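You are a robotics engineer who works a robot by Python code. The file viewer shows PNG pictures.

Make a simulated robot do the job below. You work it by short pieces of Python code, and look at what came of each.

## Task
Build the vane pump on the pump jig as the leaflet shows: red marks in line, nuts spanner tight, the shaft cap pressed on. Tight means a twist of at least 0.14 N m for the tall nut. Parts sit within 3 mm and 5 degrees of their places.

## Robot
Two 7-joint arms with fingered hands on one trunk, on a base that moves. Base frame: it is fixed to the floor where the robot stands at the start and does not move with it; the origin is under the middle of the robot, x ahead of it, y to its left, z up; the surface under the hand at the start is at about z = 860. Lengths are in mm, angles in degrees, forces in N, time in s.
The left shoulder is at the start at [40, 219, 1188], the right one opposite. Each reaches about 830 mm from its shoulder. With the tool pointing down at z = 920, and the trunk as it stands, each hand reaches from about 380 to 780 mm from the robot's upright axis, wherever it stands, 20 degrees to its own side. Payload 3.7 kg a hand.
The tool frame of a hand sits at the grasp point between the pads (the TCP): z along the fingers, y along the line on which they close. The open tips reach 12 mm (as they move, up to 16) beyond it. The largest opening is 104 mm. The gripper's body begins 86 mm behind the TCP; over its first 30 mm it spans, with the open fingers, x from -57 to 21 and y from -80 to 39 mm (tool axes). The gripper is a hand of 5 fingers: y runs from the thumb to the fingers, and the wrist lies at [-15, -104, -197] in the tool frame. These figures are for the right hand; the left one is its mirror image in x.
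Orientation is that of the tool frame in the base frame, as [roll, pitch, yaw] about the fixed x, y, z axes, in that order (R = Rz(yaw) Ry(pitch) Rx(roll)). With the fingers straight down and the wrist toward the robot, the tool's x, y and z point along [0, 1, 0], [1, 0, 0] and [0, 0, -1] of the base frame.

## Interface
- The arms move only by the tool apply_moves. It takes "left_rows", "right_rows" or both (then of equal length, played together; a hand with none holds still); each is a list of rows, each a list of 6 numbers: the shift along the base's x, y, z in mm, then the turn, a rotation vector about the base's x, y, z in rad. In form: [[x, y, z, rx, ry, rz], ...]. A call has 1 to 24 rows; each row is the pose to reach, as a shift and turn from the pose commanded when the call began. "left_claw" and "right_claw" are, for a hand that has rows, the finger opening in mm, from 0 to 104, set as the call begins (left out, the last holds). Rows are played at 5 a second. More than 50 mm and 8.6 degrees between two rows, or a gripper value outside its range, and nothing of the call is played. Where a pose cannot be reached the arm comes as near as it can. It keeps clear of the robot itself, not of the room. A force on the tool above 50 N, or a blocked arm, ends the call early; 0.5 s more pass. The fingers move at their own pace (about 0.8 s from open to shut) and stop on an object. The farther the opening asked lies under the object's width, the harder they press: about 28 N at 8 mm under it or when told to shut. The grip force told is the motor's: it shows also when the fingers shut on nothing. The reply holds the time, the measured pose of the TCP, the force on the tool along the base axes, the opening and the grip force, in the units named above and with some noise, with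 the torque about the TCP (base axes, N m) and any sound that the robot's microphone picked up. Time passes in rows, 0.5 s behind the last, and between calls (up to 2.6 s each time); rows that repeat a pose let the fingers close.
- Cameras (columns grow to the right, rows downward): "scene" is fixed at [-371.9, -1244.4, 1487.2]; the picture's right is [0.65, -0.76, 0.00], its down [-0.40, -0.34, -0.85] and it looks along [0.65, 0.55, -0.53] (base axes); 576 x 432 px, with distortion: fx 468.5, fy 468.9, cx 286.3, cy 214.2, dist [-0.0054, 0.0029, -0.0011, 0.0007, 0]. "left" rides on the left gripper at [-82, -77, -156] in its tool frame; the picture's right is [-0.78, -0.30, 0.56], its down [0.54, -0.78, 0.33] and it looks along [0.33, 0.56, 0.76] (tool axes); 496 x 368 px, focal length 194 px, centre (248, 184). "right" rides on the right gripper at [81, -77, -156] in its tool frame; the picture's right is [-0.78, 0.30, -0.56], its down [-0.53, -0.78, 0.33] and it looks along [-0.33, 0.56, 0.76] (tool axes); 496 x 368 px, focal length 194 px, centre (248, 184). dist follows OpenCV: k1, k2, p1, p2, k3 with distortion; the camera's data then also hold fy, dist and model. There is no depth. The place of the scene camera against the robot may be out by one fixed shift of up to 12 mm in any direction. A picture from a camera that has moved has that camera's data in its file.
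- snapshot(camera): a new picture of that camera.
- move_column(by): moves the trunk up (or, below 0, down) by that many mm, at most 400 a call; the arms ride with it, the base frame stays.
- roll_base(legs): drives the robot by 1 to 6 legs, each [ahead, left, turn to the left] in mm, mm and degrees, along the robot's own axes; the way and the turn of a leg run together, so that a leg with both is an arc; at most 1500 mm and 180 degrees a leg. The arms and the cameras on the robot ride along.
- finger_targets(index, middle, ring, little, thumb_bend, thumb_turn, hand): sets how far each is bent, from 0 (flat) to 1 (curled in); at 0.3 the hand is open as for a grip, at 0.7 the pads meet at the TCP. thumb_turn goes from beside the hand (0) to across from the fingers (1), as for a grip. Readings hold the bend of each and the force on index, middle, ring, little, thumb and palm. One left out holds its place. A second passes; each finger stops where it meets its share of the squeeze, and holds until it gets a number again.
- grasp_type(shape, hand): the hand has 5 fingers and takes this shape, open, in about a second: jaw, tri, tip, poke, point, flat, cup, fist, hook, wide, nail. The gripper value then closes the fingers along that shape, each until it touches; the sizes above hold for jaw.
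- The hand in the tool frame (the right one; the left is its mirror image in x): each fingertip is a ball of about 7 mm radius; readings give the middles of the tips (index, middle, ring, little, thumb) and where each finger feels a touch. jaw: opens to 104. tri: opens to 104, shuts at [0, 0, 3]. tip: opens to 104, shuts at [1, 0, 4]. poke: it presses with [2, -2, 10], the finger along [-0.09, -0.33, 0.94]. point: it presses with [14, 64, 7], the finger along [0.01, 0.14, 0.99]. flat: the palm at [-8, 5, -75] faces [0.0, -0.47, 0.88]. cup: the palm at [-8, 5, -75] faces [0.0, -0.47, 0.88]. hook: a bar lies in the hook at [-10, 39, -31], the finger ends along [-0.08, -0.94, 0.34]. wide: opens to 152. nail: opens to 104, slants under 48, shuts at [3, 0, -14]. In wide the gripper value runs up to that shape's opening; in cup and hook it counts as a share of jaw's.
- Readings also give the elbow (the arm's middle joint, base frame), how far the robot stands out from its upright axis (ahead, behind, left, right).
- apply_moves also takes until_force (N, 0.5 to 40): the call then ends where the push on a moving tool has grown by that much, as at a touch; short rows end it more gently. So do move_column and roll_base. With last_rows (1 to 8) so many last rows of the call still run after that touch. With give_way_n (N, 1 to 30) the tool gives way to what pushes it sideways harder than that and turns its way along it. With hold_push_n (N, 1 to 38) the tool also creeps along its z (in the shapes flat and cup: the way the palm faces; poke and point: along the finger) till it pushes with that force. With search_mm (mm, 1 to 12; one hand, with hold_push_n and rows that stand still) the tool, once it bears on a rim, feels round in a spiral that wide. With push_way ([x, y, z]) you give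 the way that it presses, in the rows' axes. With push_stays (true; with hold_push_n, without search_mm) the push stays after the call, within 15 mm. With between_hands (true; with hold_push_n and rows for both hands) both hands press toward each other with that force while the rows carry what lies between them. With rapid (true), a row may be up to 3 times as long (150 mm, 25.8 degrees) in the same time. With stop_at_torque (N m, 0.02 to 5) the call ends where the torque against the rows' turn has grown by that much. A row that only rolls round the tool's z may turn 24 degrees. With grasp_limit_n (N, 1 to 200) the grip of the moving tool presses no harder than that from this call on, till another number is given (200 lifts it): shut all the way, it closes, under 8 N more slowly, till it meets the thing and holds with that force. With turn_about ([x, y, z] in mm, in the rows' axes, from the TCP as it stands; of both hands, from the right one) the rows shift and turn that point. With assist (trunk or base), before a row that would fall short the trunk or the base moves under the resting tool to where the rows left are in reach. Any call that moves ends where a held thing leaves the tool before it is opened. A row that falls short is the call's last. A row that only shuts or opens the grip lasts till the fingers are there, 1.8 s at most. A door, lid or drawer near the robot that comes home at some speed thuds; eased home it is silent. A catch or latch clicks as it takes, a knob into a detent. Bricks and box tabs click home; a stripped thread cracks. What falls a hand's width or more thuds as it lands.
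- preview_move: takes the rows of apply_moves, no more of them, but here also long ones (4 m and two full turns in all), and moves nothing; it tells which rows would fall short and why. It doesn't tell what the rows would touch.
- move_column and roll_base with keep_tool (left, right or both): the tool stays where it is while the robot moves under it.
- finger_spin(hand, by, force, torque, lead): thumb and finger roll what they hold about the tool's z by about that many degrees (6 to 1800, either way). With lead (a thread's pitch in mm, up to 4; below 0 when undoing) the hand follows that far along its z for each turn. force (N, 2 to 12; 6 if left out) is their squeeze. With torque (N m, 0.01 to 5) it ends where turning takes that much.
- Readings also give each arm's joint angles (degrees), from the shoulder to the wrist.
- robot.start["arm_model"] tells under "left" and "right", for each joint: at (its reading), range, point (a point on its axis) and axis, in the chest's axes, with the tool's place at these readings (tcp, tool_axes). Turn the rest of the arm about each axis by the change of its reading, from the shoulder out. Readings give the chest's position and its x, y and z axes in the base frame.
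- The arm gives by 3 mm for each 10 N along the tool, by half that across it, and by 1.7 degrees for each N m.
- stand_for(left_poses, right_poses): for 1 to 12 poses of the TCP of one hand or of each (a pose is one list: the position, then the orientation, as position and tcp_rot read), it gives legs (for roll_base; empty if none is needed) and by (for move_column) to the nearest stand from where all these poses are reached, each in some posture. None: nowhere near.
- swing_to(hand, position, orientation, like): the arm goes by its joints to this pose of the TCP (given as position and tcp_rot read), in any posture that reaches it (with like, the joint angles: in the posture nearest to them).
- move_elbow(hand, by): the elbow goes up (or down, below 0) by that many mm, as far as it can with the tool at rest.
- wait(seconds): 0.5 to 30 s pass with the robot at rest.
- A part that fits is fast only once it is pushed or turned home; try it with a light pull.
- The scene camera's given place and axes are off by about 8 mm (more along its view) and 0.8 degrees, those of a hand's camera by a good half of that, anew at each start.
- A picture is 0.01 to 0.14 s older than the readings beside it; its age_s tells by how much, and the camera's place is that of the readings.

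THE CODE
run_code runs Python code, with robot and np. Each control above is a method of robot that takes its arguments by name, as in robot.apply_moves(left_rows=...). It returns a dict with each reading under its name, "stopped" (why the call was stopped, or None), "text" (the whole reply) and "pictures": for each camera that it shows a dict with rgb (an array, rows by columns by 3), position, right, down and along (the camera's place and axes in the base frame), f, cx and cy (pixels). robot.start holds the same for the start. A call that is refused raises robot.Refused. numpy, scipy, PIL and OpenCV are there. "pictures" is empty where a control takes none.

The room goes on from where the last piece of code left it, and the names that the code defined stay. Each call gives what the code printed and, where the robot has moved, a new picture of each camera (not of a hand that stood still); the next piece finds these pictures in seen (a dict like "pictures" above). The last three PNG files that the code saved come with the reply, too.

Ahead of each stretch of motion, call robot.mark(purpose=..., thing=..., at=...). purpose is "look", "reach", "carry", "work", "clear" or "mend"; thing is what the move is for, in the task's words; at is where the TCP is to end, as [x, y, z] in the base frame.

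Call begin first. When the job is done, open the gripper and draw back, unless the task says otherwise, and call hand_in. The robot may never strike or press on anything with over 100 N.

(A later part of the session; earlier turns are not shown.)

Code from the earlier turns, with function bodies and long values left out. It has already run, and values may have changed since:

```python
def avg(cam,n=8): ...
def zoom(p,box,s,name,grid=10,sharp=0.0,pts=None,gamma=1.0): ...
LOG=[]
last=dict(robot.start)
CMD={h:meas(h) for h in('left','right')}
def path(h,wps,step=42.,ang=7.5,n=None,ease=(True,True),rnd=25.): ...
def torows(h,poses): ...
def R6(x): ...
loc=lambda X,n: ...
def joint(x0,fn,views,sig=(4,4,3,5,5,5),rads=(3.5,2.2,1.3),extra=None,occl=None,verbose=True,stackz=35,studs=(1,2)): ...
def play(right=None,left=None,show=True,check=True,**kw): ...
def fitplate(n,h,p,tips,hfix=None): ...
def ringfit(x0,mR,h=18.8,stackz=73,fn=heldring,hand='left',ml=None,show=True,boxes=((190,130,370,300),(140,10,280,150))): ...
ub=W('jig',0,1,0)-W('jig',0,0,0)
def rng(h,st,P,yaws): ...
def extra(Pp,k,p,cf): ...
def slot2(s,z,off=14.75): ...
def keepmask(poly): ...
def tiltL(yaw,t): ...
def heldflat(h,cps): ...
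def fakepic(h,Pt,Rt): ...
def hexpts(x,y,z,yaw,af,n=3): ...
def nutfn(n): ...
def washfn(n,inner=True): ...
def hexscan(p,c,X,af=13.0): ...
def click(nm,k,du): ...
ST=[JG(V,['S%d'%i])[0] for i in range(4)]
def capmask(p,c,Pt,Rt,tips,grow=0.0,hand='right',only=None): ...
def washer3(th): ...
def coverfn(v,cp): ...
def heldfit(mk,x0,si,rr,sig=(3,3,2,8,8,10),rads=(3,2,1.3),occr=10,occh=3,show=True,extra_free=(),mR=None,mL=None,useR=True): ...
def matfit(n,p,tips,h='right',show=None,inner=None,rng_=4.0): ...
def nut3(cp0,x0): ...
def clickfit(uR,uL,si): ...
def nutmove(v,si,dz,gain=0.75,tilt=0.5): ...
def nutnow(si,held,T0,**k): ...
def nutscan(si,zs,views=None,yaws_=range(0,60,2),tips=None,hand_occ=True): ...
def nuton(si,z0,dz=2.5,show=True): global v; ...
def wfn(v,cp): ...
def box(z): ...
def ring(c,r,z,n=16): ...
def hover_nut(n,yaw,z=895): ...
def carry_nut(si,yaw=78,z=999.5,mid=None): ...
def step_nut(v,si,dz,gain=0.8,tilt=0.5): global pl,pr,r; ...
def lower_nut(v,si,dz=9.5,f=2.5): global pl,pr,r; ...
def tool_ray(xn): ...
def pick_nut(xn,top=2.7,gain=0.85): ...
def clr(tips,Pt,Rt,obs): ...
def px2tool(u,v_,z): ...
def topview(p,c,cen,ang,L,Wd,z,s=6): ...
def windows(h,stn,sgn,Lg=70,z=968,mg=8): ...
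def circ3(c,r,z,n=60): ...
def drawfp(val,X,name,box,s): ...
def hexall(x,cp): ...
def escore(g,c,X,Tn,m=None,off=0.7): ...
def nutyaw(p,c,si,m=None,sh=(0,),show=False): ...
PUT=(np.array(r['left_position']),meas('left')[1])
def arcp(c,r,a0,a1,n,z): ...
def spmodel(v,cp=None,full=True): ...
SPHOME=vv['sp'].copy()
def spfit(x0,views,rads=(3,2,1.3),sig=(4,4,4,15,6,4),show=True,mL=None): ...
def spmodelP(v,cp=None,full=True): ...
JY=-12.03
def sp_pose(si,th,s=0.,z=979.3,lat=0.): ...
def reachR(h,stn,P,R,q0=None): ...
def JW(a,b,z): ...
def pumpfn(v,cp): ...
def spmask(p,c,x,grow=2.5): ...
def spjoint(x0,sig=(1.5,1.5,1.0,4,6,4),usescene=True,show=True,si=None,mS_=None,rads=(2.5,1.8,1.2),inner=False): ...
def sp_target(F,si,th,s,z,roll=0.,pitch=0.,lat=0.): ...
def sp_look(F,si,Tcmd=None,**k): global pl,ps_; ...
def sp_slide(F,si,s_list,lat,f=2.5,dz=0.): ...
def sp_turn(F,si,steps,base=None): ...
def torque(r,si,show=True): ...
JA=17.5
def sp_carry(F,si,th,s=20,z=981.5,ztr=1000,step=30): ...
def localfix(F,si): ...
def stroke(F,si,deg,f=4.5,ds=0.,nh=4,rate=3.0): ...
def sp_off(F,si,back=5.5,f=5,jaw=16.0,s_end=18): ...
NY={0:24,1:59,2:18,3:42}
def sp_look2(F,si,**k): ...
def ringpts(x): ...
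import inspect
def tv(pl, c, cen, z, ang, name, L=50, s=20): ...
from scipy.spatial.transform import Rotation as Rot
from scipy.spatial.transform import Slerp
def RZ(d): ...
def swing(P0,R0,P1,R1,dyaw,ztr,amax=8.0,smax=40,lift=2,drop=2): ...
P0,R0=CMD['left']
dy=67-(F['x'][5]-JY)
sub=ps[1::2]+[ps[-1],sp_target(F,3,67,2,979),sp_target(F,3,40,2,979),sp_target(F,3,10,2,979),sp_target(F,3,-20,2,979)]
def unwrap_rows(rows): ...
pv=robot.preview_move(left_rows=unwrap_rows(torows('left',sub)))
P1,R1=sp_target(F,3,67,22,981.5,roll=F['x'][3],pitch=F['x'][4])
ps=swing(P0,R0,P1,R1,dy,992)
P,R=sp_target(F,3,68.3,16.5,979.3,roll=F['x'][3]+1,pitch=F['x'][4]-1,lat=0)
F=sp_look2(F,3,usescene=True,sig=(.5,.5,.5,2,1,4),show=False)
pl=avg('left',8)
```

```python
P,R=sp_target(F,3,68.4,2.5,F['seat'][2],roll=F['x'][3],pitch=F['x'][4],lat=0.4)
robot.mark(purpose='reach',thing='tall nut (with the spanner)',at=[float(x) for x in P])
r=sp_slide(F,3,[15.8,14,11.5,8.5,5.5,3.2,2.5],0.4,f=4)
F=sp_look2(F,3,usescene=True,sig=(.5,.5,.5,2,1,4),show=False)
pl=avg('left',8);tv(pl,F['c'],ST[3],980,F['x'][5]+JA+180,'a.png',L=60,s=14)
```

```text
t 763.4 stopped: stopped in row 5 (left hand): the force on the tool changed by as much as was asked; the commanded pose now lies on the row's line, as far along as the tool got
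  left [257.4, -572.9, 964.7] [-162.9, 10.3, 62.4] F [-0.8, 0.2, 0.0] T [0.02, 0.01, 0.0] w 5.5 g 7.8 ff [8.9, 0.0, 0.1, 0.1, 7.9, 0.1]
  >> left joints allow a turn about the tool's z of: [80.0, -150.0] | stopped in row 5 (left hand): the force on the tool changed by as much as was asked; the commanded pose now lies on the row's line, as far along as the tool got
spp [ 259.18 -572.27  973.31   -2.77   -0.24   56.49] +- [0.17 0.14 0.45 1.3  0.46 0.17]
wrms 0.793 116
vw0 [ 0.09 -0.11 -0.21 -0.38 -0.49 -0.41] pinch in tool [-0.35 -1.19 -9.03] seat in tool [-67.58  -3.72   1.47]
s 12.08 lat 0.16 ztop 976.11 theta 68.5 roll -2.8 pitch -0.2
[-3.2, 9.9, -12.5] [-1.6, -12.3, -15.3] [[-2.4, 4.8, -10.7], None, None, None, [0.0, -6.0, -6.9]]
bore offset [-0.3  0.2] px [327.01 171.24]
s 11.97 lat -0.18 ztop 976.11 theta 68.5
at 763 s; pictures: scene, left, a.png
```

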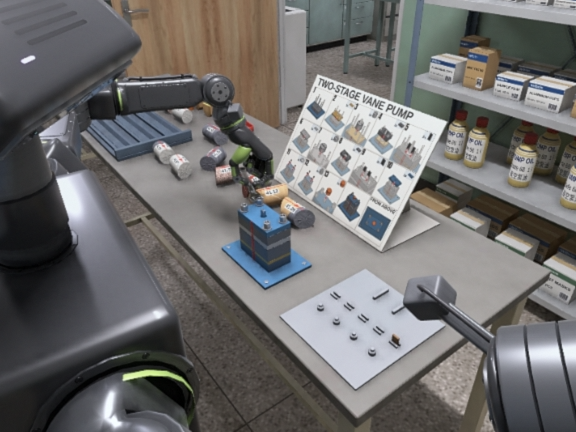

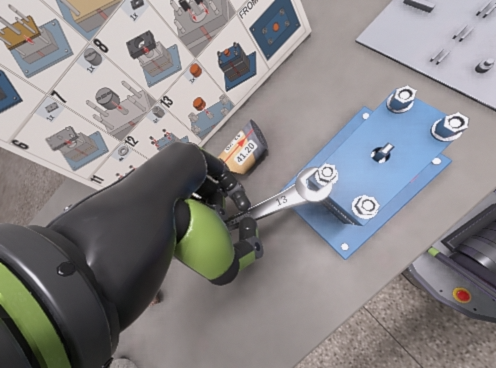

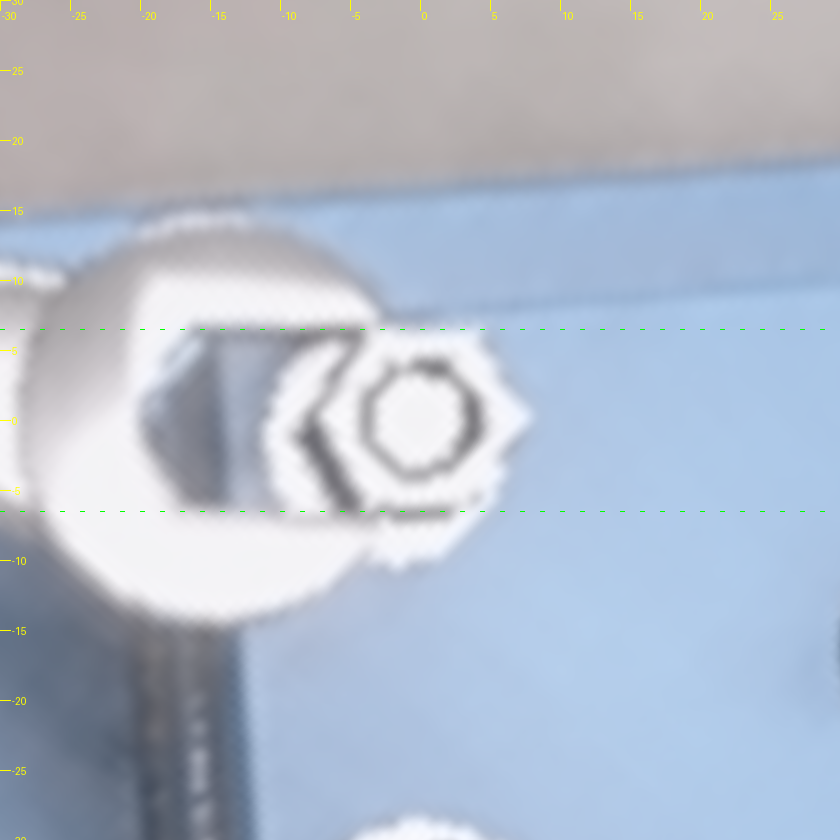

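```python
ro,pi_=F['x'][3],F['x'][4]
seq=[(69.3,12.2,0.1,977.3,0.6),(70,11.5,0.1,978,1),(70,10,0.1,978,1),(69.6,8,0,978,1),(69.2,5.5,0,978,1),(69,3.2,0,978,1),(69,2.5,0,978,1)]
ps=[sp_target(F,3,th,s,z,roll=ro+k*3,pitch=pi_,lat=l) for th,s,l,z,k in seq]
print([np.round(p[0]-CMD['left'][0],1) for p in ps])
robot.mark(purpose='reach',thing='tall nut (with the spanner)',at=[float(x) for x in ps[-1][0]])
r=play(left=ps,check=False,until_force=4.5)
F=sp_look2(F,3,usescene=True,sig=(.5,.5,.5,2,1,4),show=False)
pl=avg('left',8);tv(pl,F['c'],ST[3],980,F['x'][5]+JA+180,'a.png',L=60,s=14)
```

```text
[array([-1.5,  1. ,  1.3]), array([-2.7,  0.9,  2.1]), array([-3.1, -0.6,  2.1]), array([-3. , -2.8,  2.1]), array([-3.2, -5.4,  2.1]), array([-3.6, -7.8,  2.1]), array([-3.8, -8.4,  2.1])]
t 765.7 stopped: None
  left [254.5, -579.6, 967.8] [-160.0, 10.0, 63.5] F [0.5, -0.3, 0.1] T [-0.01, -0.02, 0.04] w 5.4 g 8.0 ff [7.9, 0.0, 0.1, 0.1, 7.1, 0.0]
  >> left joints allow a turn about the tool's z of: [80.0, -150.0]
spp [ 255.41 -580.76  976.18    6.05   -1.51   57.07] +- [0.16 0.15 0.44 1.06 0.46 0.17]
wrms 0.816 112
vw0 [ 0.09 -0.1  -0.12  0.55 -0.33  0.48] pinch in tool [-1.56 -1.15 -8.85] seat in tool [-68.53  -2.85   3.32]
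s 2.56 lat 0.44 ztop 977.19 theta 69.1 roll 6.0 pitch -1.5
[-3.2, 9.9, -12.5] [-2.7, -12.6, -15.0] [[-1.8, 5.0, -11.0], None, None, None, [-0.6, -7.1, -7.2]]
bore offset [-0.3  0.2] px [318.82 178.73]
s 2.45 lat 0.10 ztop 977.19 theta 69.1
at 766 s; pictures: scene, left, a.png
```

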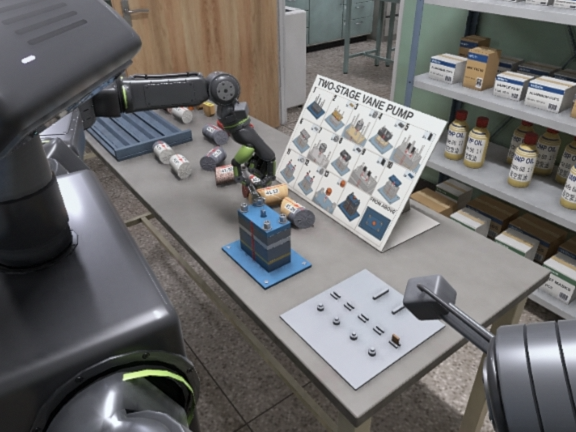

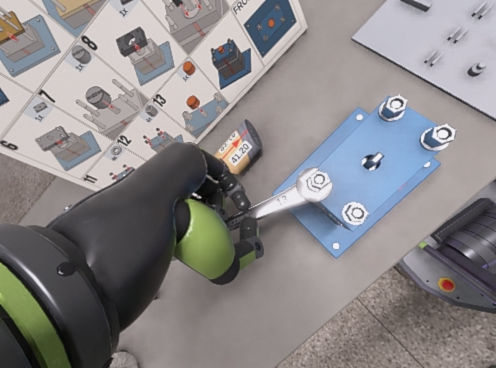

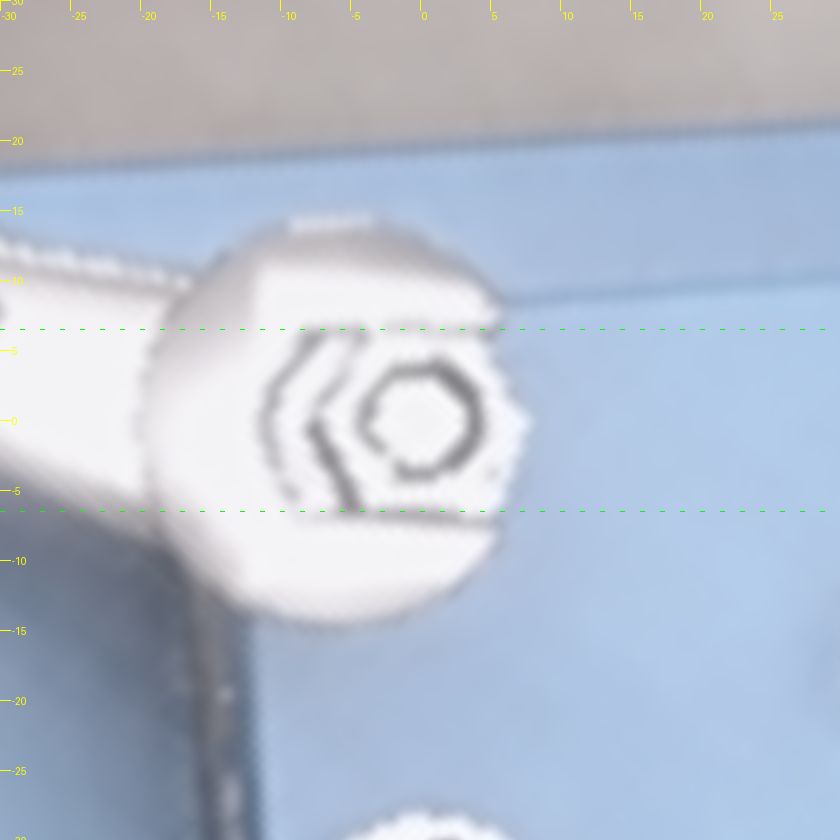

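```python
ps=sp_turn(F,3,[(-36,0,0)])
robot.mark(purpose='work',thing='tall nut (with the spanner)',at=[float(x) for x in ps[0][0]])
r=stroke(F,3,36,f=5.5,ds=0.0,nh=6)
F=sp_look2(F,3,usescene=True,sig=(.5,.5,.5,2,1,4),show=False)
pl=avg('left',8);tv(pl,F['c'],ST[3],980,JY,'a.png',L=60,s=14)
```

```text
t 769.5 stopped: None
  left [282.2, -610.6, 966.4] [-159.8, 10.3, 27.4] F [-1.8, 2.1, -0.1] T [-0.03, 0.0, 0.01] w 4.8 g 7.5 ff [6.5, 0.1, 0.0, 0.0, 7.8, 0.0]
  >> left joints allow a turn about the tool's z of: [50.0, -180.0]
F [-1.98  2.55 -0.89] radial -0.64 tang 3.16  M from force 0.220  Tz 0.010  sum 0.230 fingers 6.5 7.8
spp [ 283.83 -612.82  975.64    6.89   -0.84   21.71] +- [0.14 0.14 0.38 1.06 0.44 0.16]
wrms 0.796 118
vw0 [ 0.1   0.04  0.01 -0.31  0.07 -0.29] pinch in tool [-1.69 -1.67 -9.4 ] seat in tool [-68.82  -2.59   1.98]
s 2.23 lat 0.29 ztop 977.41 theta 33.7 roll 6.9 pitch -0.8
[-3.3, 9.1, -13.3] [-3.2, -13.1, -15.0] [[-2.5, 3.4, -9.5], None, None, None, [-1.0, -8.5, -5.9]]
bore offset [0.1 0. ] px [317.97 177.79]
s 2.15 lat 0.35 ztop 977.41 theta 33.7
at 770 s; pictures: scene, left, a.png
```

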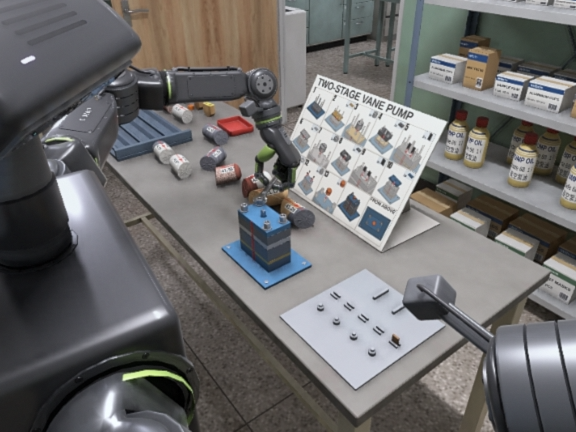

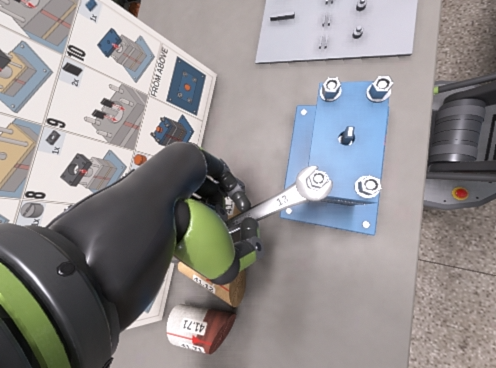

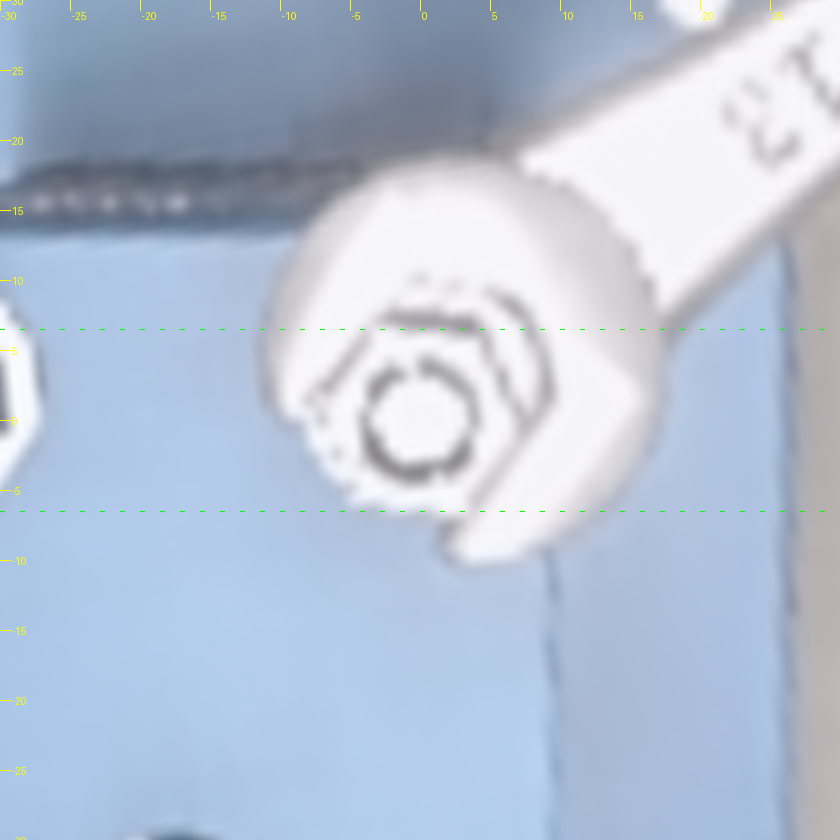

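```python
print(type(LOG),len(LOG), type(LOG[-1]))
e=LOG[-1]
if isinstance(e,dict): print(list(e.keys())[:40])
else: print(str(e)[:500])
```

```text
<class 'list'> 234 <class 'dict'>
['stopped', 'text', 'clock', 'left_position', 'left_tcp_rot', 'left_ft_force', 'left_mean force', 'left_wrist_torque', 'left_width', 'left_finger_force', 'left_shape', 'left_bend', 'left_finger forces', 'left_fingertips', 'left_touch', 'left_joint angles', 'left_elbow', 'right_position', 'right_tcp_rot', 'right_ft_force', 'right_mean force', 'right_wrist_torque', 'right_width', 'right_finger_force', 'right_shape', 'right_bend', 'right_finger forces', 'right_fingertips', 'right_joint angles', 'right_elbow', "left joints allow a turn about the tool's z of", 'trunk travel left (down, up)', 'robot x, y, heading', 'stands out', 'chest position', 'chest axes']
at 770 s; pictures: none, as the robot has not moved
```

```python
for e in LOG:
    if e['clock']<640 or e.get('left_shape')!='nail': continue
    P=np.array(e['left_position']);R=Rot.from_euler('xyz',e['left_tcp_rot'],degrees=True).as_matrix()
    seat=P+R@np.array([-68.8,-4,2])
    d=[np.linalg.norm(seat[:2]-np.array(ST[i])[:2]) for i in range(4)];i=int(np.argmin(d))
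    if d[i]>30: continue
    f=np.array(e.get('left_mean force',e['left_ft_force']));rr=(P[:2]-np.array(ST[i])[:2])/1000
    M=rr[0]*f[1]-rr[1]*f[0]
    print(e['clock'],'nut',i,'d %.1f yaw %.1f'%(d[i],e['left_tcp_rot'][2]),'mean' if 'left_mean force' in e else 'inst','M %.3f Tz %.2f sum %.3f'%(M,e['left_wrist_torque'][2],M+e['left_wrist_torque'][2]),'STOP' if e['stopped'] else '', e.get('sound',''))
```

```text
682.4 nut 0 d 20.9 yaw 63.0 inst M -0.010 Tz -0.01 sum -0.020  
683.5 nut 0 d 19.1 yaw 65.8 inst M -0.074 Tz -0.04 sum -0.114  
684.1 nut 0 d 17.9 yaw 65.8 inst M 0.044 Tz -0.01 sum 0.034  
685.4 nut 0 d 15.1 yaw 65.8 inst M 0.036 Tz -0.01 sum 0.026 STOP 
687.0 nut 0 d 13.5 yaw 67.5 inst M 0.024 Tz -0.01 sum 0.014 STOP 
688.8 nut 0 d 9.6 yaw 67.2 inst M -0.134 Tz -0.02 sum -0.154 STOP 
690.5 nut 0 d 7.8 yaw 57.2 mean M 0.075 Tz -0.01 sum 0.065  
692.3 nut 0 d 6.4 yaw 47.2 mean M 0.141 Tz 0.02 sum 0.161  
693.8 nut 0 d 5.7 yaw 40.7 inst M 0.072 Tz -0.01 sum 0.062 STOP 
695.6 nut 0 d 18.7 yaw 42.9 mean M -0.010 Tz 0.02 sum 0.010  
699.2 nut 2 d 19.6 yaw -8.7 inst M 0.003 Tz 0.00 sum 0.003  
699.8 nut 2 d 18.8 yaw -9.5 inst M -0.007 Tz 0.02 sum 0.013  
701.4 nut 2 d 4.0 yaw -9.5 inst M -0.001 Tz -0.04 sum -0.041  
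703.6 nut 2 d 2.8 yaw -25.9 mean M 0.068 Tz -0.05 sum 0.018  
705.6 nut 2 d 0.6 yaw -39.6 mean M 0.041 Tz -0.02 sum 0.021  
708.3 nut 2 d 1.6 yaw -76.6 inst M 0.023 Tz -0.06 sum -0.037 STOP 
710.3 nut 2 d 0.9 yaw -90.7 mean M 0.110 Tz -0.02 sum 0.090  
712.3 nut 2 d 2.2 yaw -103.6 mean M 0.108 Tz -0.06 sum 0.048  
714.1 nut 2 d 0.0 yaw -115.7 inst M 0.055 Tz -0.04 sum 0.015 STOP 
716.0 nut 2 d 1.6 yaw -129.5 mean M 0.173 Tz -0.06 sum 0.113  
718.8 nut 2 d 0.3 yaw -148.5 mean M 0.250 Tz -0.01 sum 0.240  
720.6 nut 2 d 17.3 yaw -143.0 inst M -0.022 Tz 0.00 sum -0.022  
722.8 nut 1 d 19.4 yaw -102.4 inst M -0.007 Tz 0.01 sum 0.003  
723.4 nut 1 d 15.0 yaw -102.5 inst M 0.062 Tz 0.02 sum 0.082  
725.1 nut 1 d 9.1 yaw -102.6 inst M 0.072 Tz 0.01 sum 0.082 STOP 
727.1 nut 1 d 4.5 yaw -99.2 inst M 0.064 Tz -0.05 sum 0.014 STOP 
728.6 nut 1 d 4.5 yaw -100.0 inst M 0.067 Tz -0.02 sum 0.047 STOP 
731.5 nut 1 d 4.4 yaw -123.9 mean M 0.197 Tz -0.05 sum 0.147  
733.9 nut 1 d 3.4 yaw -139.0 mean M 0.224 Tz -0.03 sum 0.194  
735.7 nut 1 d 4.3 yaw -144.9 mean M 0.275 Tz -0.05 sum 0.225  
737.8 nut 1 d 16.8 yaw -139.4 inst M -0.009 Tz 0.00 sum -0.009  
742.1 nut 0 d 14.4 yaw -137.8 inst M -0.006 Tz -0.01 sum -0.016  
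743.3 nut 0 d 18.3 yaw -141.0 inst M -0.046 Tz 0.01 sum -0.036  
745.7 nut 0 d 5.0 yaw -138.2 inst M 0.034 Tz 0.03 sum 0.064  
748.3 nut 0 d 6.1 yaw -154.9 mean M 0.135 Tz 0.02 sum 0.155  
750.9 nut 0 d 5.4 yaw -166.0 mean M 0.198 Tz 0.05 sum 0.248  
752.7 nut 0 d 20.4 yaw -161.0 inst M 0.042 Tz -0.01 sum 0.032  
761.1 nut 3 d 22.1 yaw 61.6 inst M 0.034 Tz 0.01 sum 0.044  
761.9 nut 3 d 14.2 yaw 62.4 inst M -0.012 Tz -0.02 sum -0.032  
763.4 nut 3 d 10.8 yaw 62.4 inst M 0.062 Tz 0.00 sum 0.062 STOP 
765.7 nut 3 d 3.2 yaw 63.5 inst M -0.041 Tz 0.04 sum -0.001  
769.5 nut 3 d 3.7 yaw 27.4 mean M 0.220 Tz 0.01 sum 0.230
at 770 s; pictures: none, as the robot has not moved
```

```python
ps=sp_turn(F,3,[(-5,0,0)])
robot.mark(purpose='work',thing='tall nut (with the spanner)',at=[float(x) for x in ps[0][0]])
r=stroke(F,3,5,f=5.5,ds=0.0,nh=5,rate=2.5)
F=sp_look2(F,3,usescene=True,sig=(.5,.5,.5,2,1,4),show=False)
pl=avg('left',8);tv(pl,F['c'],ST[3],980,JY,'a.png',L=60,s=14)
print(SPHOME,PUT)
```

```text
t 771.1 stopped: None
  left [286.1, -616.6, 966.5] [-160.0, 9.8, 22.5] F [-0.9, 2.6, -0.3] T [-0.04, -0.01, -0.02] w 4.8 g 8.0 ff [6.3, 0.1, 0.0, 0.0, 7.9, 0.0]
  >> left joints allow a turn about the tool's z of: [50.0, -180.0]
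F [-1.83  2.54 -0.62] radial -0.82 tang 3.02  M from force 0.214  Tz -0.020  sum 0.194 fingers 6.3 7.9
spp [ 286.43 -619.33  974.93    6.49   -0.95   16.13] +- [0.15 0.15 0.37 1.01 0.42 0.16]
wrms 0.829 118
vw0 [ 0.1   0.09 -0.12  0.32 -0.89 -0.5 ] pinch in tool [-1.62 -1.64 -9.54] seat in tool [-68.74  -3.26   1.84]
s 2.23 lat 0.12 ztop 976.58 theta 28.2 roll 6.5 pitch -0.9
[-3.3, 9.1, -13.3] [-3.2, -13.1, -15.0] [[-1.7, 5.0, -9.9], None, None, None, [-1.2, -8.3, -6.6]]
bore offset [0. 0.] px [318.58 178.4 ]
s 2.23 lat 0.12 ztop 976.58 theta 28.2
[  299.3  -1090.32   866.      -0.      -0.      77.07] (array([  311.6, -1022.5,   852.9]), array([[ 0.21,  0.98,  0.  ],
       [ 0.98, -0.21,  0.  ],
       [ 0.  ,  0.  , -1.  ]]))
at 771 s; pictures: scene, left, a.png
```

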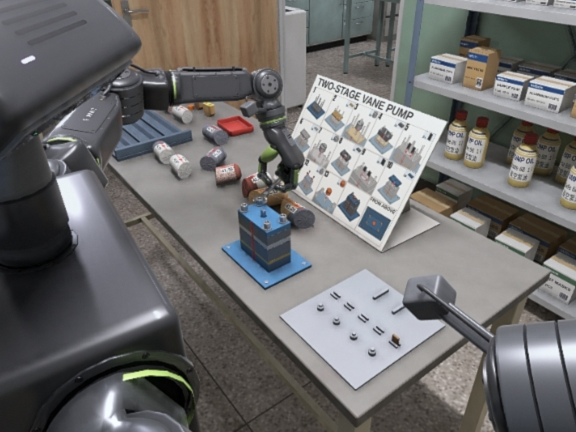

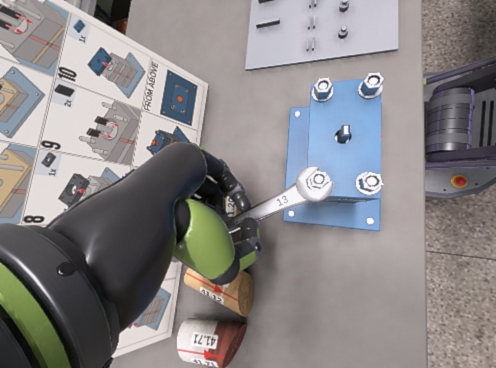

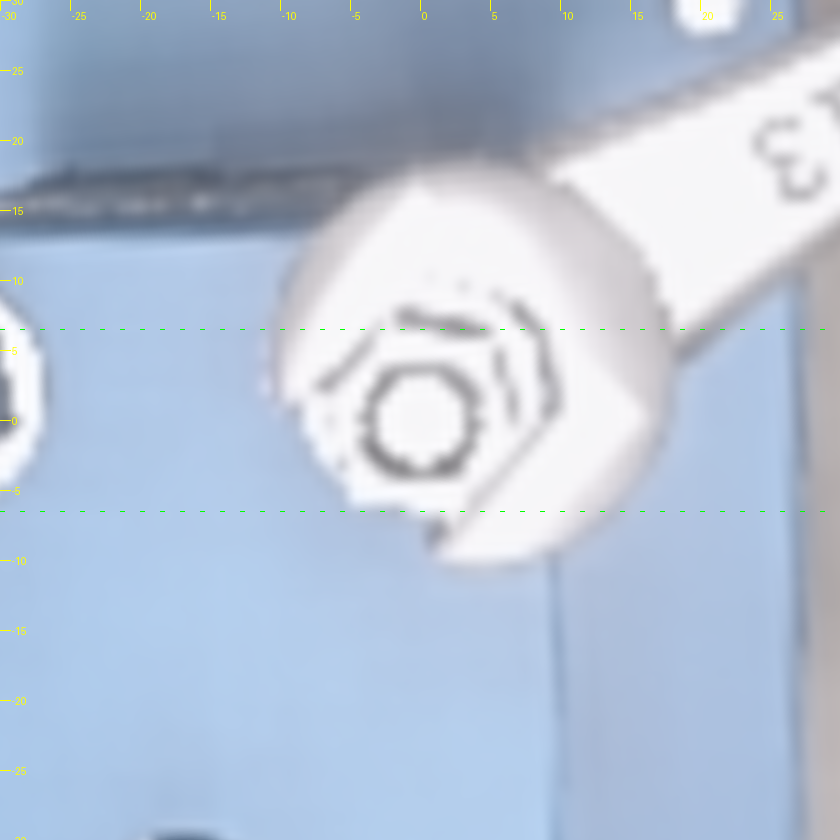

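```python
r=sp_off(F,3,back=5.0,f=6.5,s_end=21)
F['x'][3]=0
F=sp_look2(F,3,usescene=True,sig=(.7,.7,.7,3,1.5,4),show=True)
pl=avg('left',8);tv(pl,F['c'],ST[3],981,JY,'b.png',L=60,s=14)
```

```text
t 772.9 stopped: None
  left [300.3, -600.7, 967.4] [-160.1, 10.1, 27.2] F [0.1, -0.8, 0.0] T [-0.04, -0.01, -0.03] w 5.5 g 8.1 ff [8.3, 0.1, 0.1, 0.1, 7.2, 0.0]
  >> left joints allow a turn about the tool's z of: [40.0, -170.0]
spp [ 300.18 -603.45  975.21    5.75   -1.47   19.66] +- [0.19 0.17 0.48 1.1  0.5  0.19]
wrms 0.694 107
vw0 [ 0.07  0.03  0.04  0.27 -1.15  0.88] pinch in tool [-1.49 -1.05 -9.82] seat in tool [-68.36  -3.97   2.65]
s 21.53 lat 0.39 ztop 976.28 theta 31.7 roll 5.8 pitch -1.5
[-4.3, 8.2, -13.4] [-1.7, -12.8, -14.5] [[-1.9, 4.3, -11.1], None, None, None, [-1.8, -7.4, -7.5]]
bore offset [-0.3 -0.1] px [338.16 163.31]
s 21.83 lat 0.29 ztop 976.28 theta 31.7
at 773 s; pictures: scene, left, a.png, c.png, b.png
```

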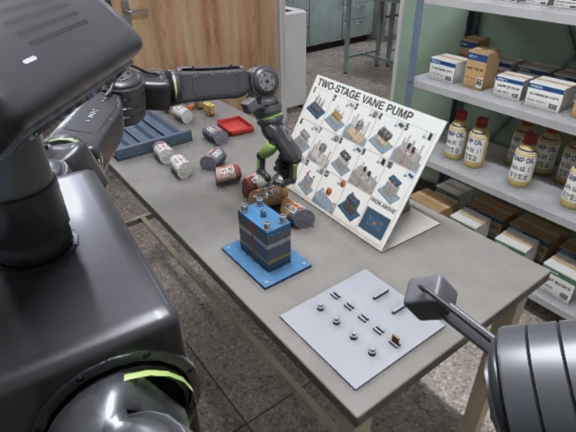

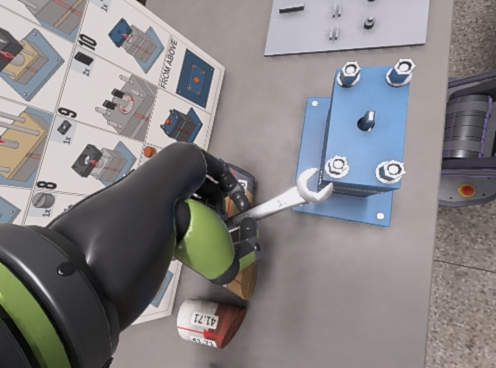

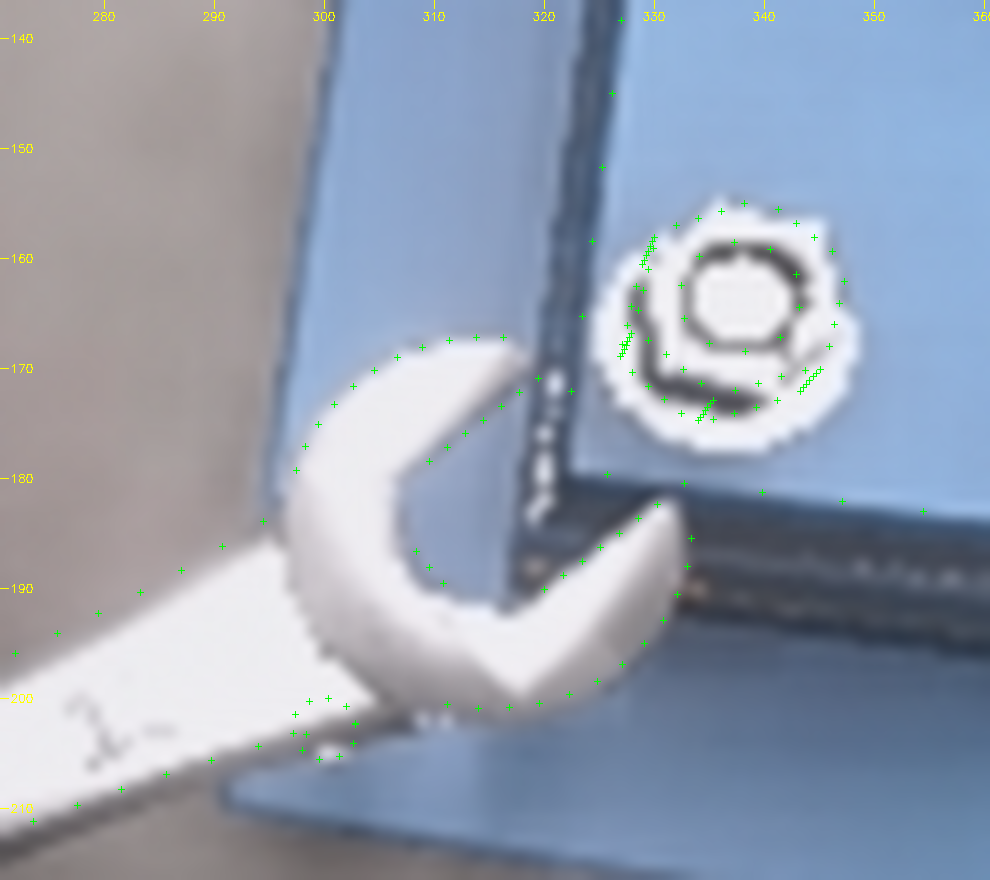

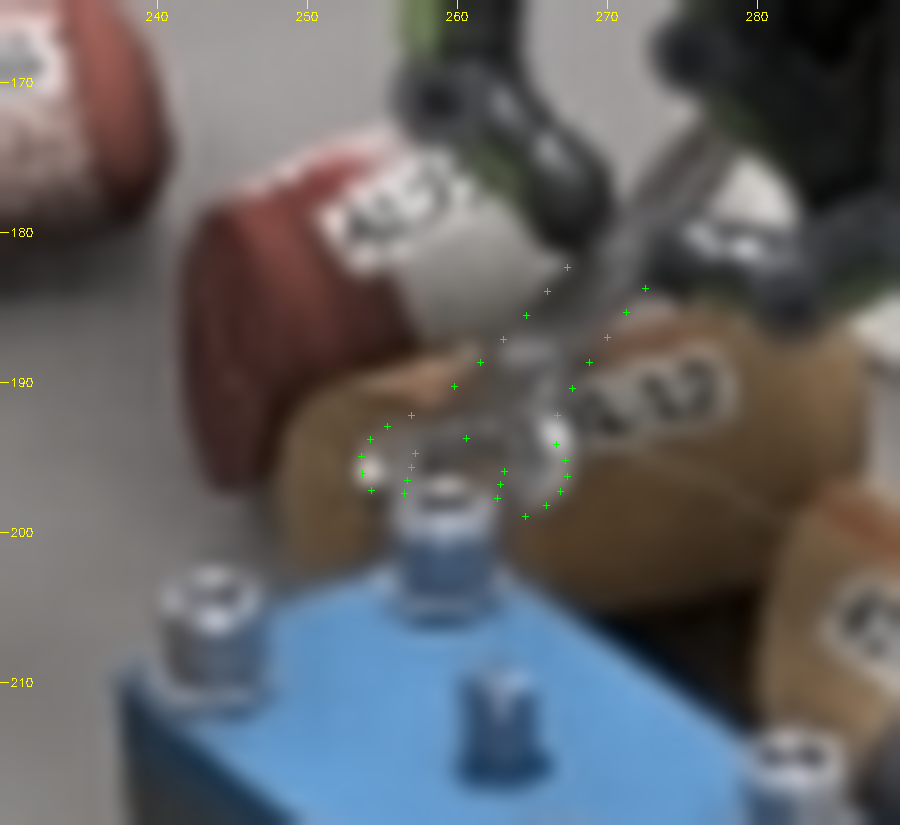

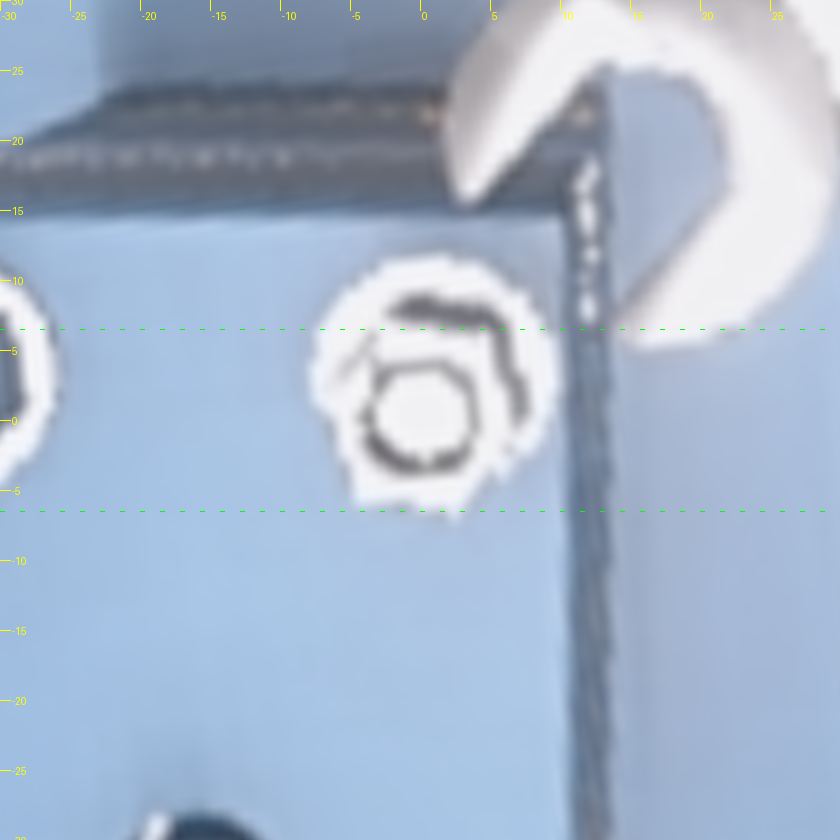

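```python
NY[3]=8
Pc,Rc=F['Tc']
Rsp=R6(F['x']); Rrel=Rc.T@Rsp; seat_t=Rc.T@(F['seat']-Pc)
tips=np.array(last['left_fingertips'])
print(seat_t,tips[[0,4]])
def home(roll,pitch,seatxy,ztop):
    Rs=R6(np.array([0,0,0,roll,pitch,77.07]));R=Rs@Rrel.T
    P=np.r_[seatxy,ztop]-R@seat_t
    return P,R,Rs
seatxy=SPHOME[:2]+12*np.array(ub)[:2]
for ro in (0,-3,-5,-7):
    P,R,Rs=home(ro,0,seatxy,866.2)
    print(ro,np.round(P,1),np.round(Rot.from_matrix(R).as_euler('xyz',degrees=True),1),'tips low',[round((P+R@t)[2]-7,1) for t in tips[[0,4]]],'head low',[round((np.r_[seatxy,866.2]+Rs@np.array(q))[2],1) for q in ([5,15,-6],[5,-15,-6])])
print(loc(np.r_[seatxy,866],'jig'))
for e in LOG:
    if 650<e['clock']<680: print(e['clock'],e['left_position'],e['left_tcp_rot'],e['left_width'],e['left_ft_force'],e['left_fingertips'][0],e['left_fingertips'][4],e['robot x, y, heading'])
```

```text
[-68.36  -3.97   2.65] [[ -4.3   8.2 -13.4]
 [ -1.7 -12.8 -14.5]]
0 [  313.8 -1012.4   853.3] [-165.8   12.2   83.6] tips low [np.float64(858.0), np.float64(863.5)] head low [np.float64(860.2), np.float64(860.2)]
-3 [  314.5 -1012.5   853.2] [-168.9   12.5   82.9] tips low [np.float64(858.4), np.float64(862.9)] head low [np.float64(859.4), np.float64(861.0)]
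-5 [  314.9 -1012.6   853.1] [-170.9   12.7   82.5] tips low [np.float64(858.7), np.float64(862.4)] head low [np.float64(858.9), np.float64(861.5)]
-7 [  315.4 -1012.7   853. ] [-172.9   12.9   82. ] tips low [np.float64(859.0), np.float64(862.0)] head low [np.float64(858.4), np.float64(862.1)]
[ 190.29 -369.28    5.83]
657.8 [295.8, -547.3, 967.3] [173.2, 4.0, 15.8] 67.0 [0.7, 0.0, 0.1] [-5.7, 40.2, 3.2] [-0.1, -41.0, 3.4] [-232.9, -553.7, -12.8]
661.1 [295.8, -548.9, 967.5] [173.3, 3.8, 15.9] 67.0 [-0.4, 0.3, -0.8] [-5.7, 40.2, 3.2] [-0.1, -41.0, 3.4] [-232.9, -553.6, -12.8]
664.4 [295.2, -548.8, 1036.0] [179.8, 0.2, 82.8] 67.0 [-0.1, 0.1, -0.1] [-5.7, 40.2, 3.2] [-0.1, -41.0, 3.4] [-232.9, -553.7, -12.8]
665.3 [295.2, -548.7, 1036.0] [179.8, 0.2, 82.8] 98.5 [0.8, -0.2, -0.3] [0.0, 58.5, 1.3] [0.4, -58.9, 2.2] [-232.9, -553.7, -12.8]
668.0 [231.1, -908.4, 1036.5] [179.7, 0.0, 78.3] 98.5 [0.3, -0.3, -0.6] [0.0, 58.5, 1.3] [0.4, -58.9, 2.2] [-291.2, -859.0, -17.3]
669.9 [313.6, -1017.5, 877.5] [-179.9, -0.2, 77.8] 23.4 [0.4, 0.3, -0.6] [-2.7, 15.7, -14.9] [-1.7, -20.3, -17.1] [-291.2, -859.0, -17.3]
671.2 [310.8, -1022.8, 855.9] [-179.9, -0.2, 77.8] 25.3 [-0.3, -0.4, 0.4] [-2.6, 19.6, -13.9] [-1.5, -19.5, -14.8] [-291.2, -859.0, -17.3]
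672.4 [311.6, -1022.5, 852.9] [180.0, -0.1, 77.8] 25.7 [0.6, 0.5, 2.7] [-2.3, 18.9, -13.9] [-1.5, -19.5, -14.8] [-291.2, -859.0, -17.3]
673.7 [311.7, -1022.1, 852.8] [180.0, -0.1, 77.8] 10.6 [0.4, 0.7, 3.3] [-4.1, 11.2, -15.6] [-2.9, -12.5, -15.8] [-291.2, -859.0, -17.3]
674.8 [311.2, -1023.0, 870.7] [-179.9, -0.1, 77.8] 7.2 [-0.5, 0.5, -0.3] [-3.7, 8.7, -15.4] [-1.4, -13.7, -13.3] [-291.2, -859.0, -17.3]
675.7 [311.2, -1023.1, 870.8] [-179.9, -0.1, 77.8] 5.6 [-0.5, -0.8, -0.8] [-4.5, 9.2, -14.1] [-3.3, -13.1, -14.6] [-291.2, -859.0, -17.3]
677.7 [311.2, -1023.1, 870.8] [-179.9, -0.1, 77.8] 5.6 [0.3, -0.1, 0.0] [-4.5, 9.2, -14.1] [-3.3, -13.1, -14.6] [-291.2, -859.0, -17.3]
at 773 s; pictures: none, as the robot has not moved
```

```python
Ph,Rh,_=home(-5,0,seatxy,866.2)
P0,R0=CMD['left']
sl=Slerp([0,1],Rot.from_matrix([R0,Rh]))
wps=[(JW(102,85,992),sl(0.1).as_matrix()),(JW(118,-40,996),sl(0.6).as_matrix()),(JW(160,-215,950),sl(0.95).as_matrix()),(Ph+[0,0,30],Rh),(Ph+[0,0,12],Rh)]
ps=path('left',wps,step=36,ang=7)
print(len(ps));print([tuple(np.round(loc(p[0],'jig')).astype(int)) for p in ps])
robot.mark(purpose='carry',thing='spanner',at=[float(x) for x in Ph])
r=play(left=ps)
```

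```text
16
[(np.int64(95), np.int64(91), np.int64(118)), (np.int64(103), np.int64(74), np.int64(131)), (np.int64(107), np.int64(46), np.int64(133)), (np.int64(111), np.int64(17), np.int64(134)), (np.int64(114), np.int64(-12), np.int64(135)), (np.int64(119), np.int64(-44), np.int64(134)), (np.int64(127), np.int64(-77), np.int64(126)), (np.int64(135), np.int64(-109), np.int64(118)), (np.int64(142), np.int64(-142), np.int64(109)), (np.int64(150), np.int64(-175), np.int64(100)), (np.int64(158), np.int64(-207), np.int64(91)), (np.int64(167), np.int64(-236), np.int64(74)), (np.int64(176), np.int64(-262), np.int64(54)), (np.int64(185), np.int64(-288), np.int64(33)), (np.int64(189), np.int64(-302), np.int64(15)), (np.int64(189), np.int64(-302), np.int64(5))]
t 777.2 stopped: None
  left [314.2, -1009.8, 867.5] [-170.7, 12.4, 82.5] F [0.5, -0.4, -1.0] T [0.04, 0.02, -0.01] w 5.5 g 7.7 ff [8.2, 0.0, 0.0, 0.0, 6.3, 0.0]
  >> left joints allow a turn about the tool's z of: [80.0, -60.0]
at 777 s; pictures: scene, left
```

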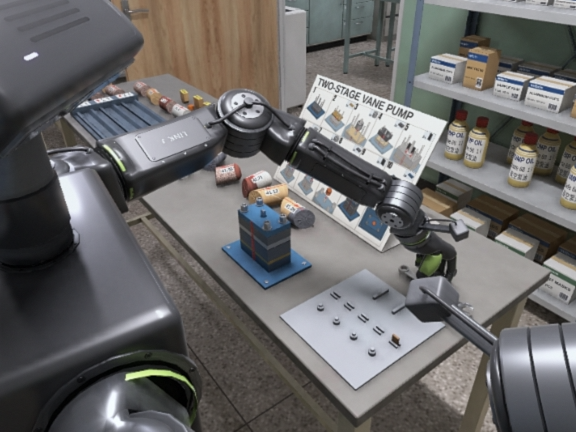

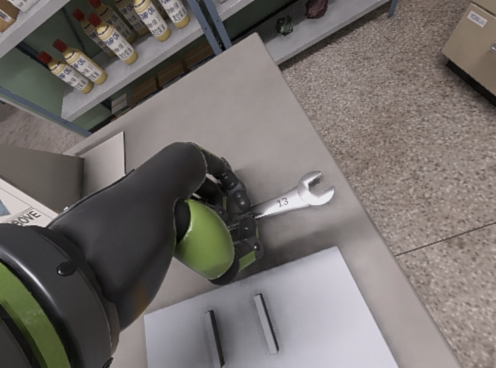

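```python
ps=[(Ph+[0,0,z],Rh) for z in (8,4,1,-1.5,-4)]
r=play(left=ps,check=False,until_force=2.5)
pl=avg('left',4)
zoom(pl,(200,130,360,260),6,'a.png')
```

```text
t 778.9 stopped: stopped in row 5 (left hand): the force on the tool changed by as much as was asked; the commanded pose now lies on the row's line, as far along as the tool got
  left [315.6, -1011.3, 855.4] [-170.7, 12.4, 82.5] F [0.7, 0.0, 1.7] T [0.01, -0.02, -0.03] w 5.9 g 7.7 ff [10.9, 0.1, 0.1, 0.1, 7.8, 0.1]
  >> left joints allow a turn about the tool's z of: [80.0, -60.0] | stopped in row 5 (left hand): the force on the tool changed by as much as was asked; the commanded pose now lies on the row's line, as far along as the tool got
at 779 s; pictures: scene, left, a.png
```

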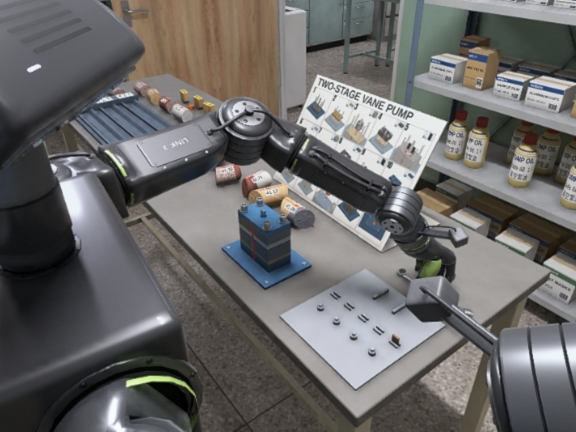

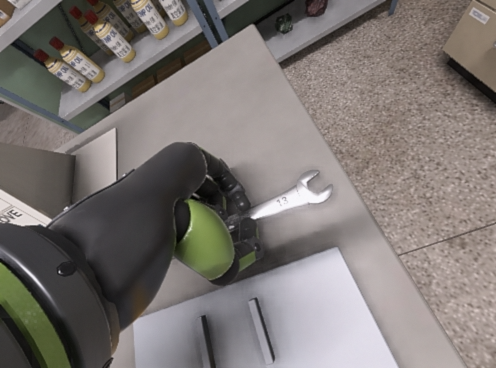

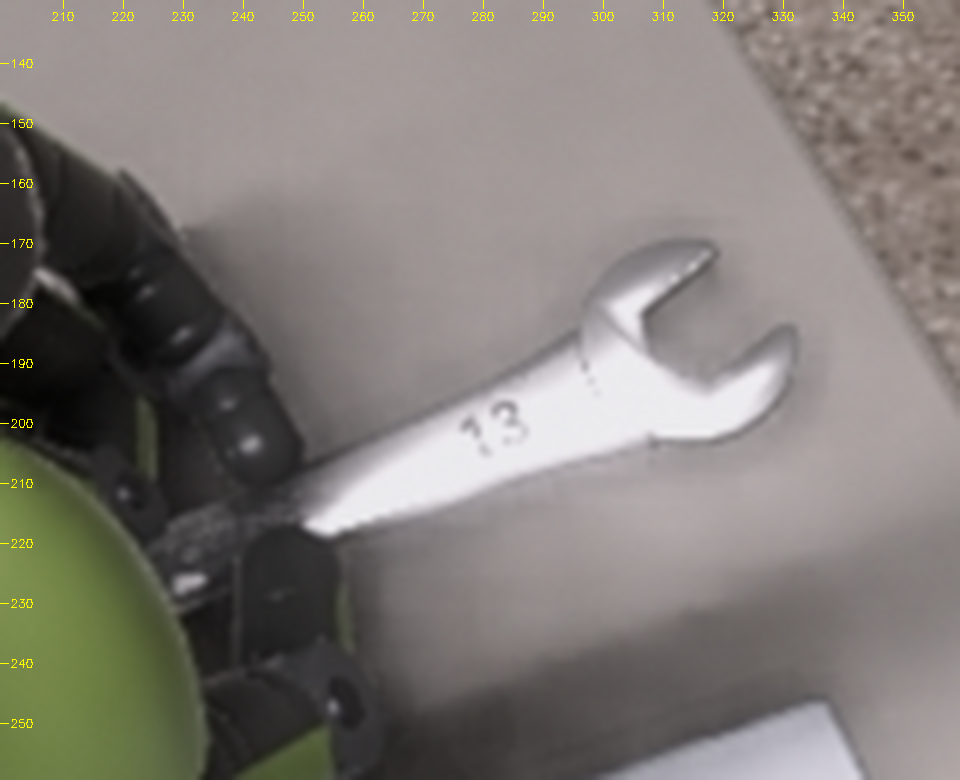

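```python
P0,R0=CMD['left']
robot.mark(purpose='clear',thing='spanner',at=[float(P0[0]),float(P0[1]),float(P0[2]+25)])
ps=[(P0+[0,0,z],R0) for z in (0.3,0.8,1.5,4,12,25)]
r=play(left=ps,check=False,left_claw=24)
import os
print(sorted([f for f in os.listdir('.')])[:80])
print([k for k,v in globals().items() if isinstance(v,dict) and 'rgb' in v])
```

```text
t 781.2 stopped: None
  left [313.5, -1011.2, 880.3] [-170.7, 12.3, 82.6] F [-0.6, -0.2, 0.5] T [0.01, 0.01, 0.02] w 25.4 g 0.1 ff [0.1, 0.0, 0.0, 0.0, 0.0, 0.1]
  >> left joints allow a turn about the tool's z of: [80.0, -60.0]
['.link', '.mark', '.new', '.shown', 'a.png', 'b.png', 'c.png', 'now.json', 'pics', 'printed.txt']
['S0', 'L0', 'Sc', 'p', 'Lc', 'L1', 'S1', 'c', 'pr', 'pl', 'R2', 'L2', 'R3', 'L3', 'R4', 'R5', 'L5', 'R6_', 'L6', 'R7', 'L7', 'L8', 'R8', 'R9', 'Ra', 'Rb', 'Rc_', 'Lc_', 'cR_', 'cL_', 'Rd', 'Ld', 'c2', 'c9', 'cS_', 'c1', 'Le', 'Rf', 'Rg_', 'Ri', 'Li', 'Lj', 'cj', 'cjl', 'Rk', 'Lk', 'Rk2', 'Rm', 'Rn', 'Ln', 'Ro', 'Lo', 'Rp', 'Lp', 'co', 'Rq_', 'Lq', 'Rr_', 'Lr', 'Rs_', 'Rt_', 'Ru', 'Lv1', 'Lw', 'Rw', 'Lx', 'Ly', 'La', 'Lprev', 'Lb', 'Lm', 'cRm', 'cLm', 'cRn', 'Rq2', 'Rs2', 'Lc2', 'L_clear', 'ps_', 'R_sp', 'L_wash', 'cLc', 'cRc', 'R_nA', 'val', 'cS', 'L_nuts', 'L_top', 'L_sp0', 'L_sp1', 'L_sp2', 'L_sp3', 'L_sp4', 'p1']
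at 781 s; pictures: scene, left
```

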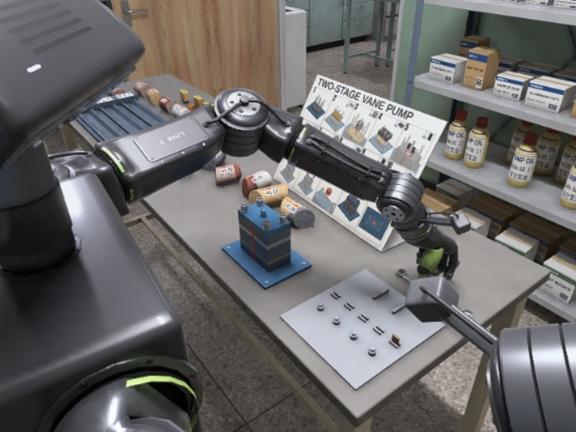

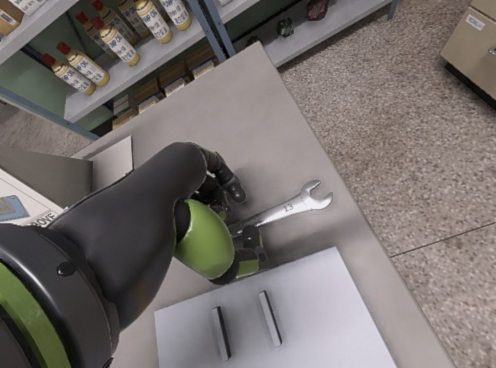

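```python
print(os.listdir('pics')[-10:],len(os.listdir('pics')))
capP=np.array([680.2,174.7,868])
res=[]
for k,v in list(globals().items()):
    if isinstance(v,dict) and 'rgb' in v and 'position' in v:
        d=capP-v['position'];z=d@v['along']
        if z<=0: continue
        u=v['cx']+v['f']*(d@v['right'])/z;w=v['cy']+v['f']*(d@v['down'])/z
        H,W_=v['rgb'].shape[:2]
        if 5<u<W_-5 and 5<w<H-5: res.append((round(v['f']/z,3),k,round(u),round(w)))
print(sorted(res)[::-1][:12])
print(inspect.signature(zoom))
```

```text
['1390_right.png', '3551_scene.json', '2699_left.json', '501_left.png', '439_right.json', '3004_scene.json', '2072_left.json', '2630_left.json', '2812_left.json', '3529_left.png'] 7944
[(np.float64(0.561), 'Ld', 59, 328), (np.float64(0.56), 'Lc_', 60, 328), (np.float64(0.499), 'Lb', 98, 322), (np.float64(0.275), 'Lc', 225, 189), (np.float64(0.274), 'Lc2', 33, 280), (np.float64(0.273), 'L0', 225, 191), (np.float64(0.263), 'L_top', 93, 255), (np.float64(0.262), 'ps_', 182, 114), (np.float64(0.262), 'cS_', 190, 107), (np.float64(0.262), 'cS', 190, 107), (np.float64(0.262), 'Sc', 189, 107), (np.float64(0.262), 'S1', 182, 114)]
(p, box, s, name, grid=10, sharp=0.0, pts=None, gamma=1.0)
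at 781 s; pictures: none, as the robot has not moved
```

```python
import json,glob
js=glob.glob('pics/*.json')
print(open(js[0]).read()[:600])
DB=[]
for f in js:
    try:
        j=json.load(open(f));DB.append((f,j))
    except Exception as e: pass
print(len(DB))
```

```text
{"position": [-371.9, -1244.4, 1487.2], "right": [0.6486, -0.7611, 0.0], "down": [-0.4024, -0.3429, -0.8488], "along": [0.6461, 0.5506, -0.5286], "f": 468.5, "cx": 286.3, "cy": 214.2, "fy": 468.9, "dist": [-0.0054, 0.0029, -0.0011, 0.0007, 0], "model": "radial", "age_s": 0.024}
3972
at 781 s; pictures: none, as the robot has not moved
```

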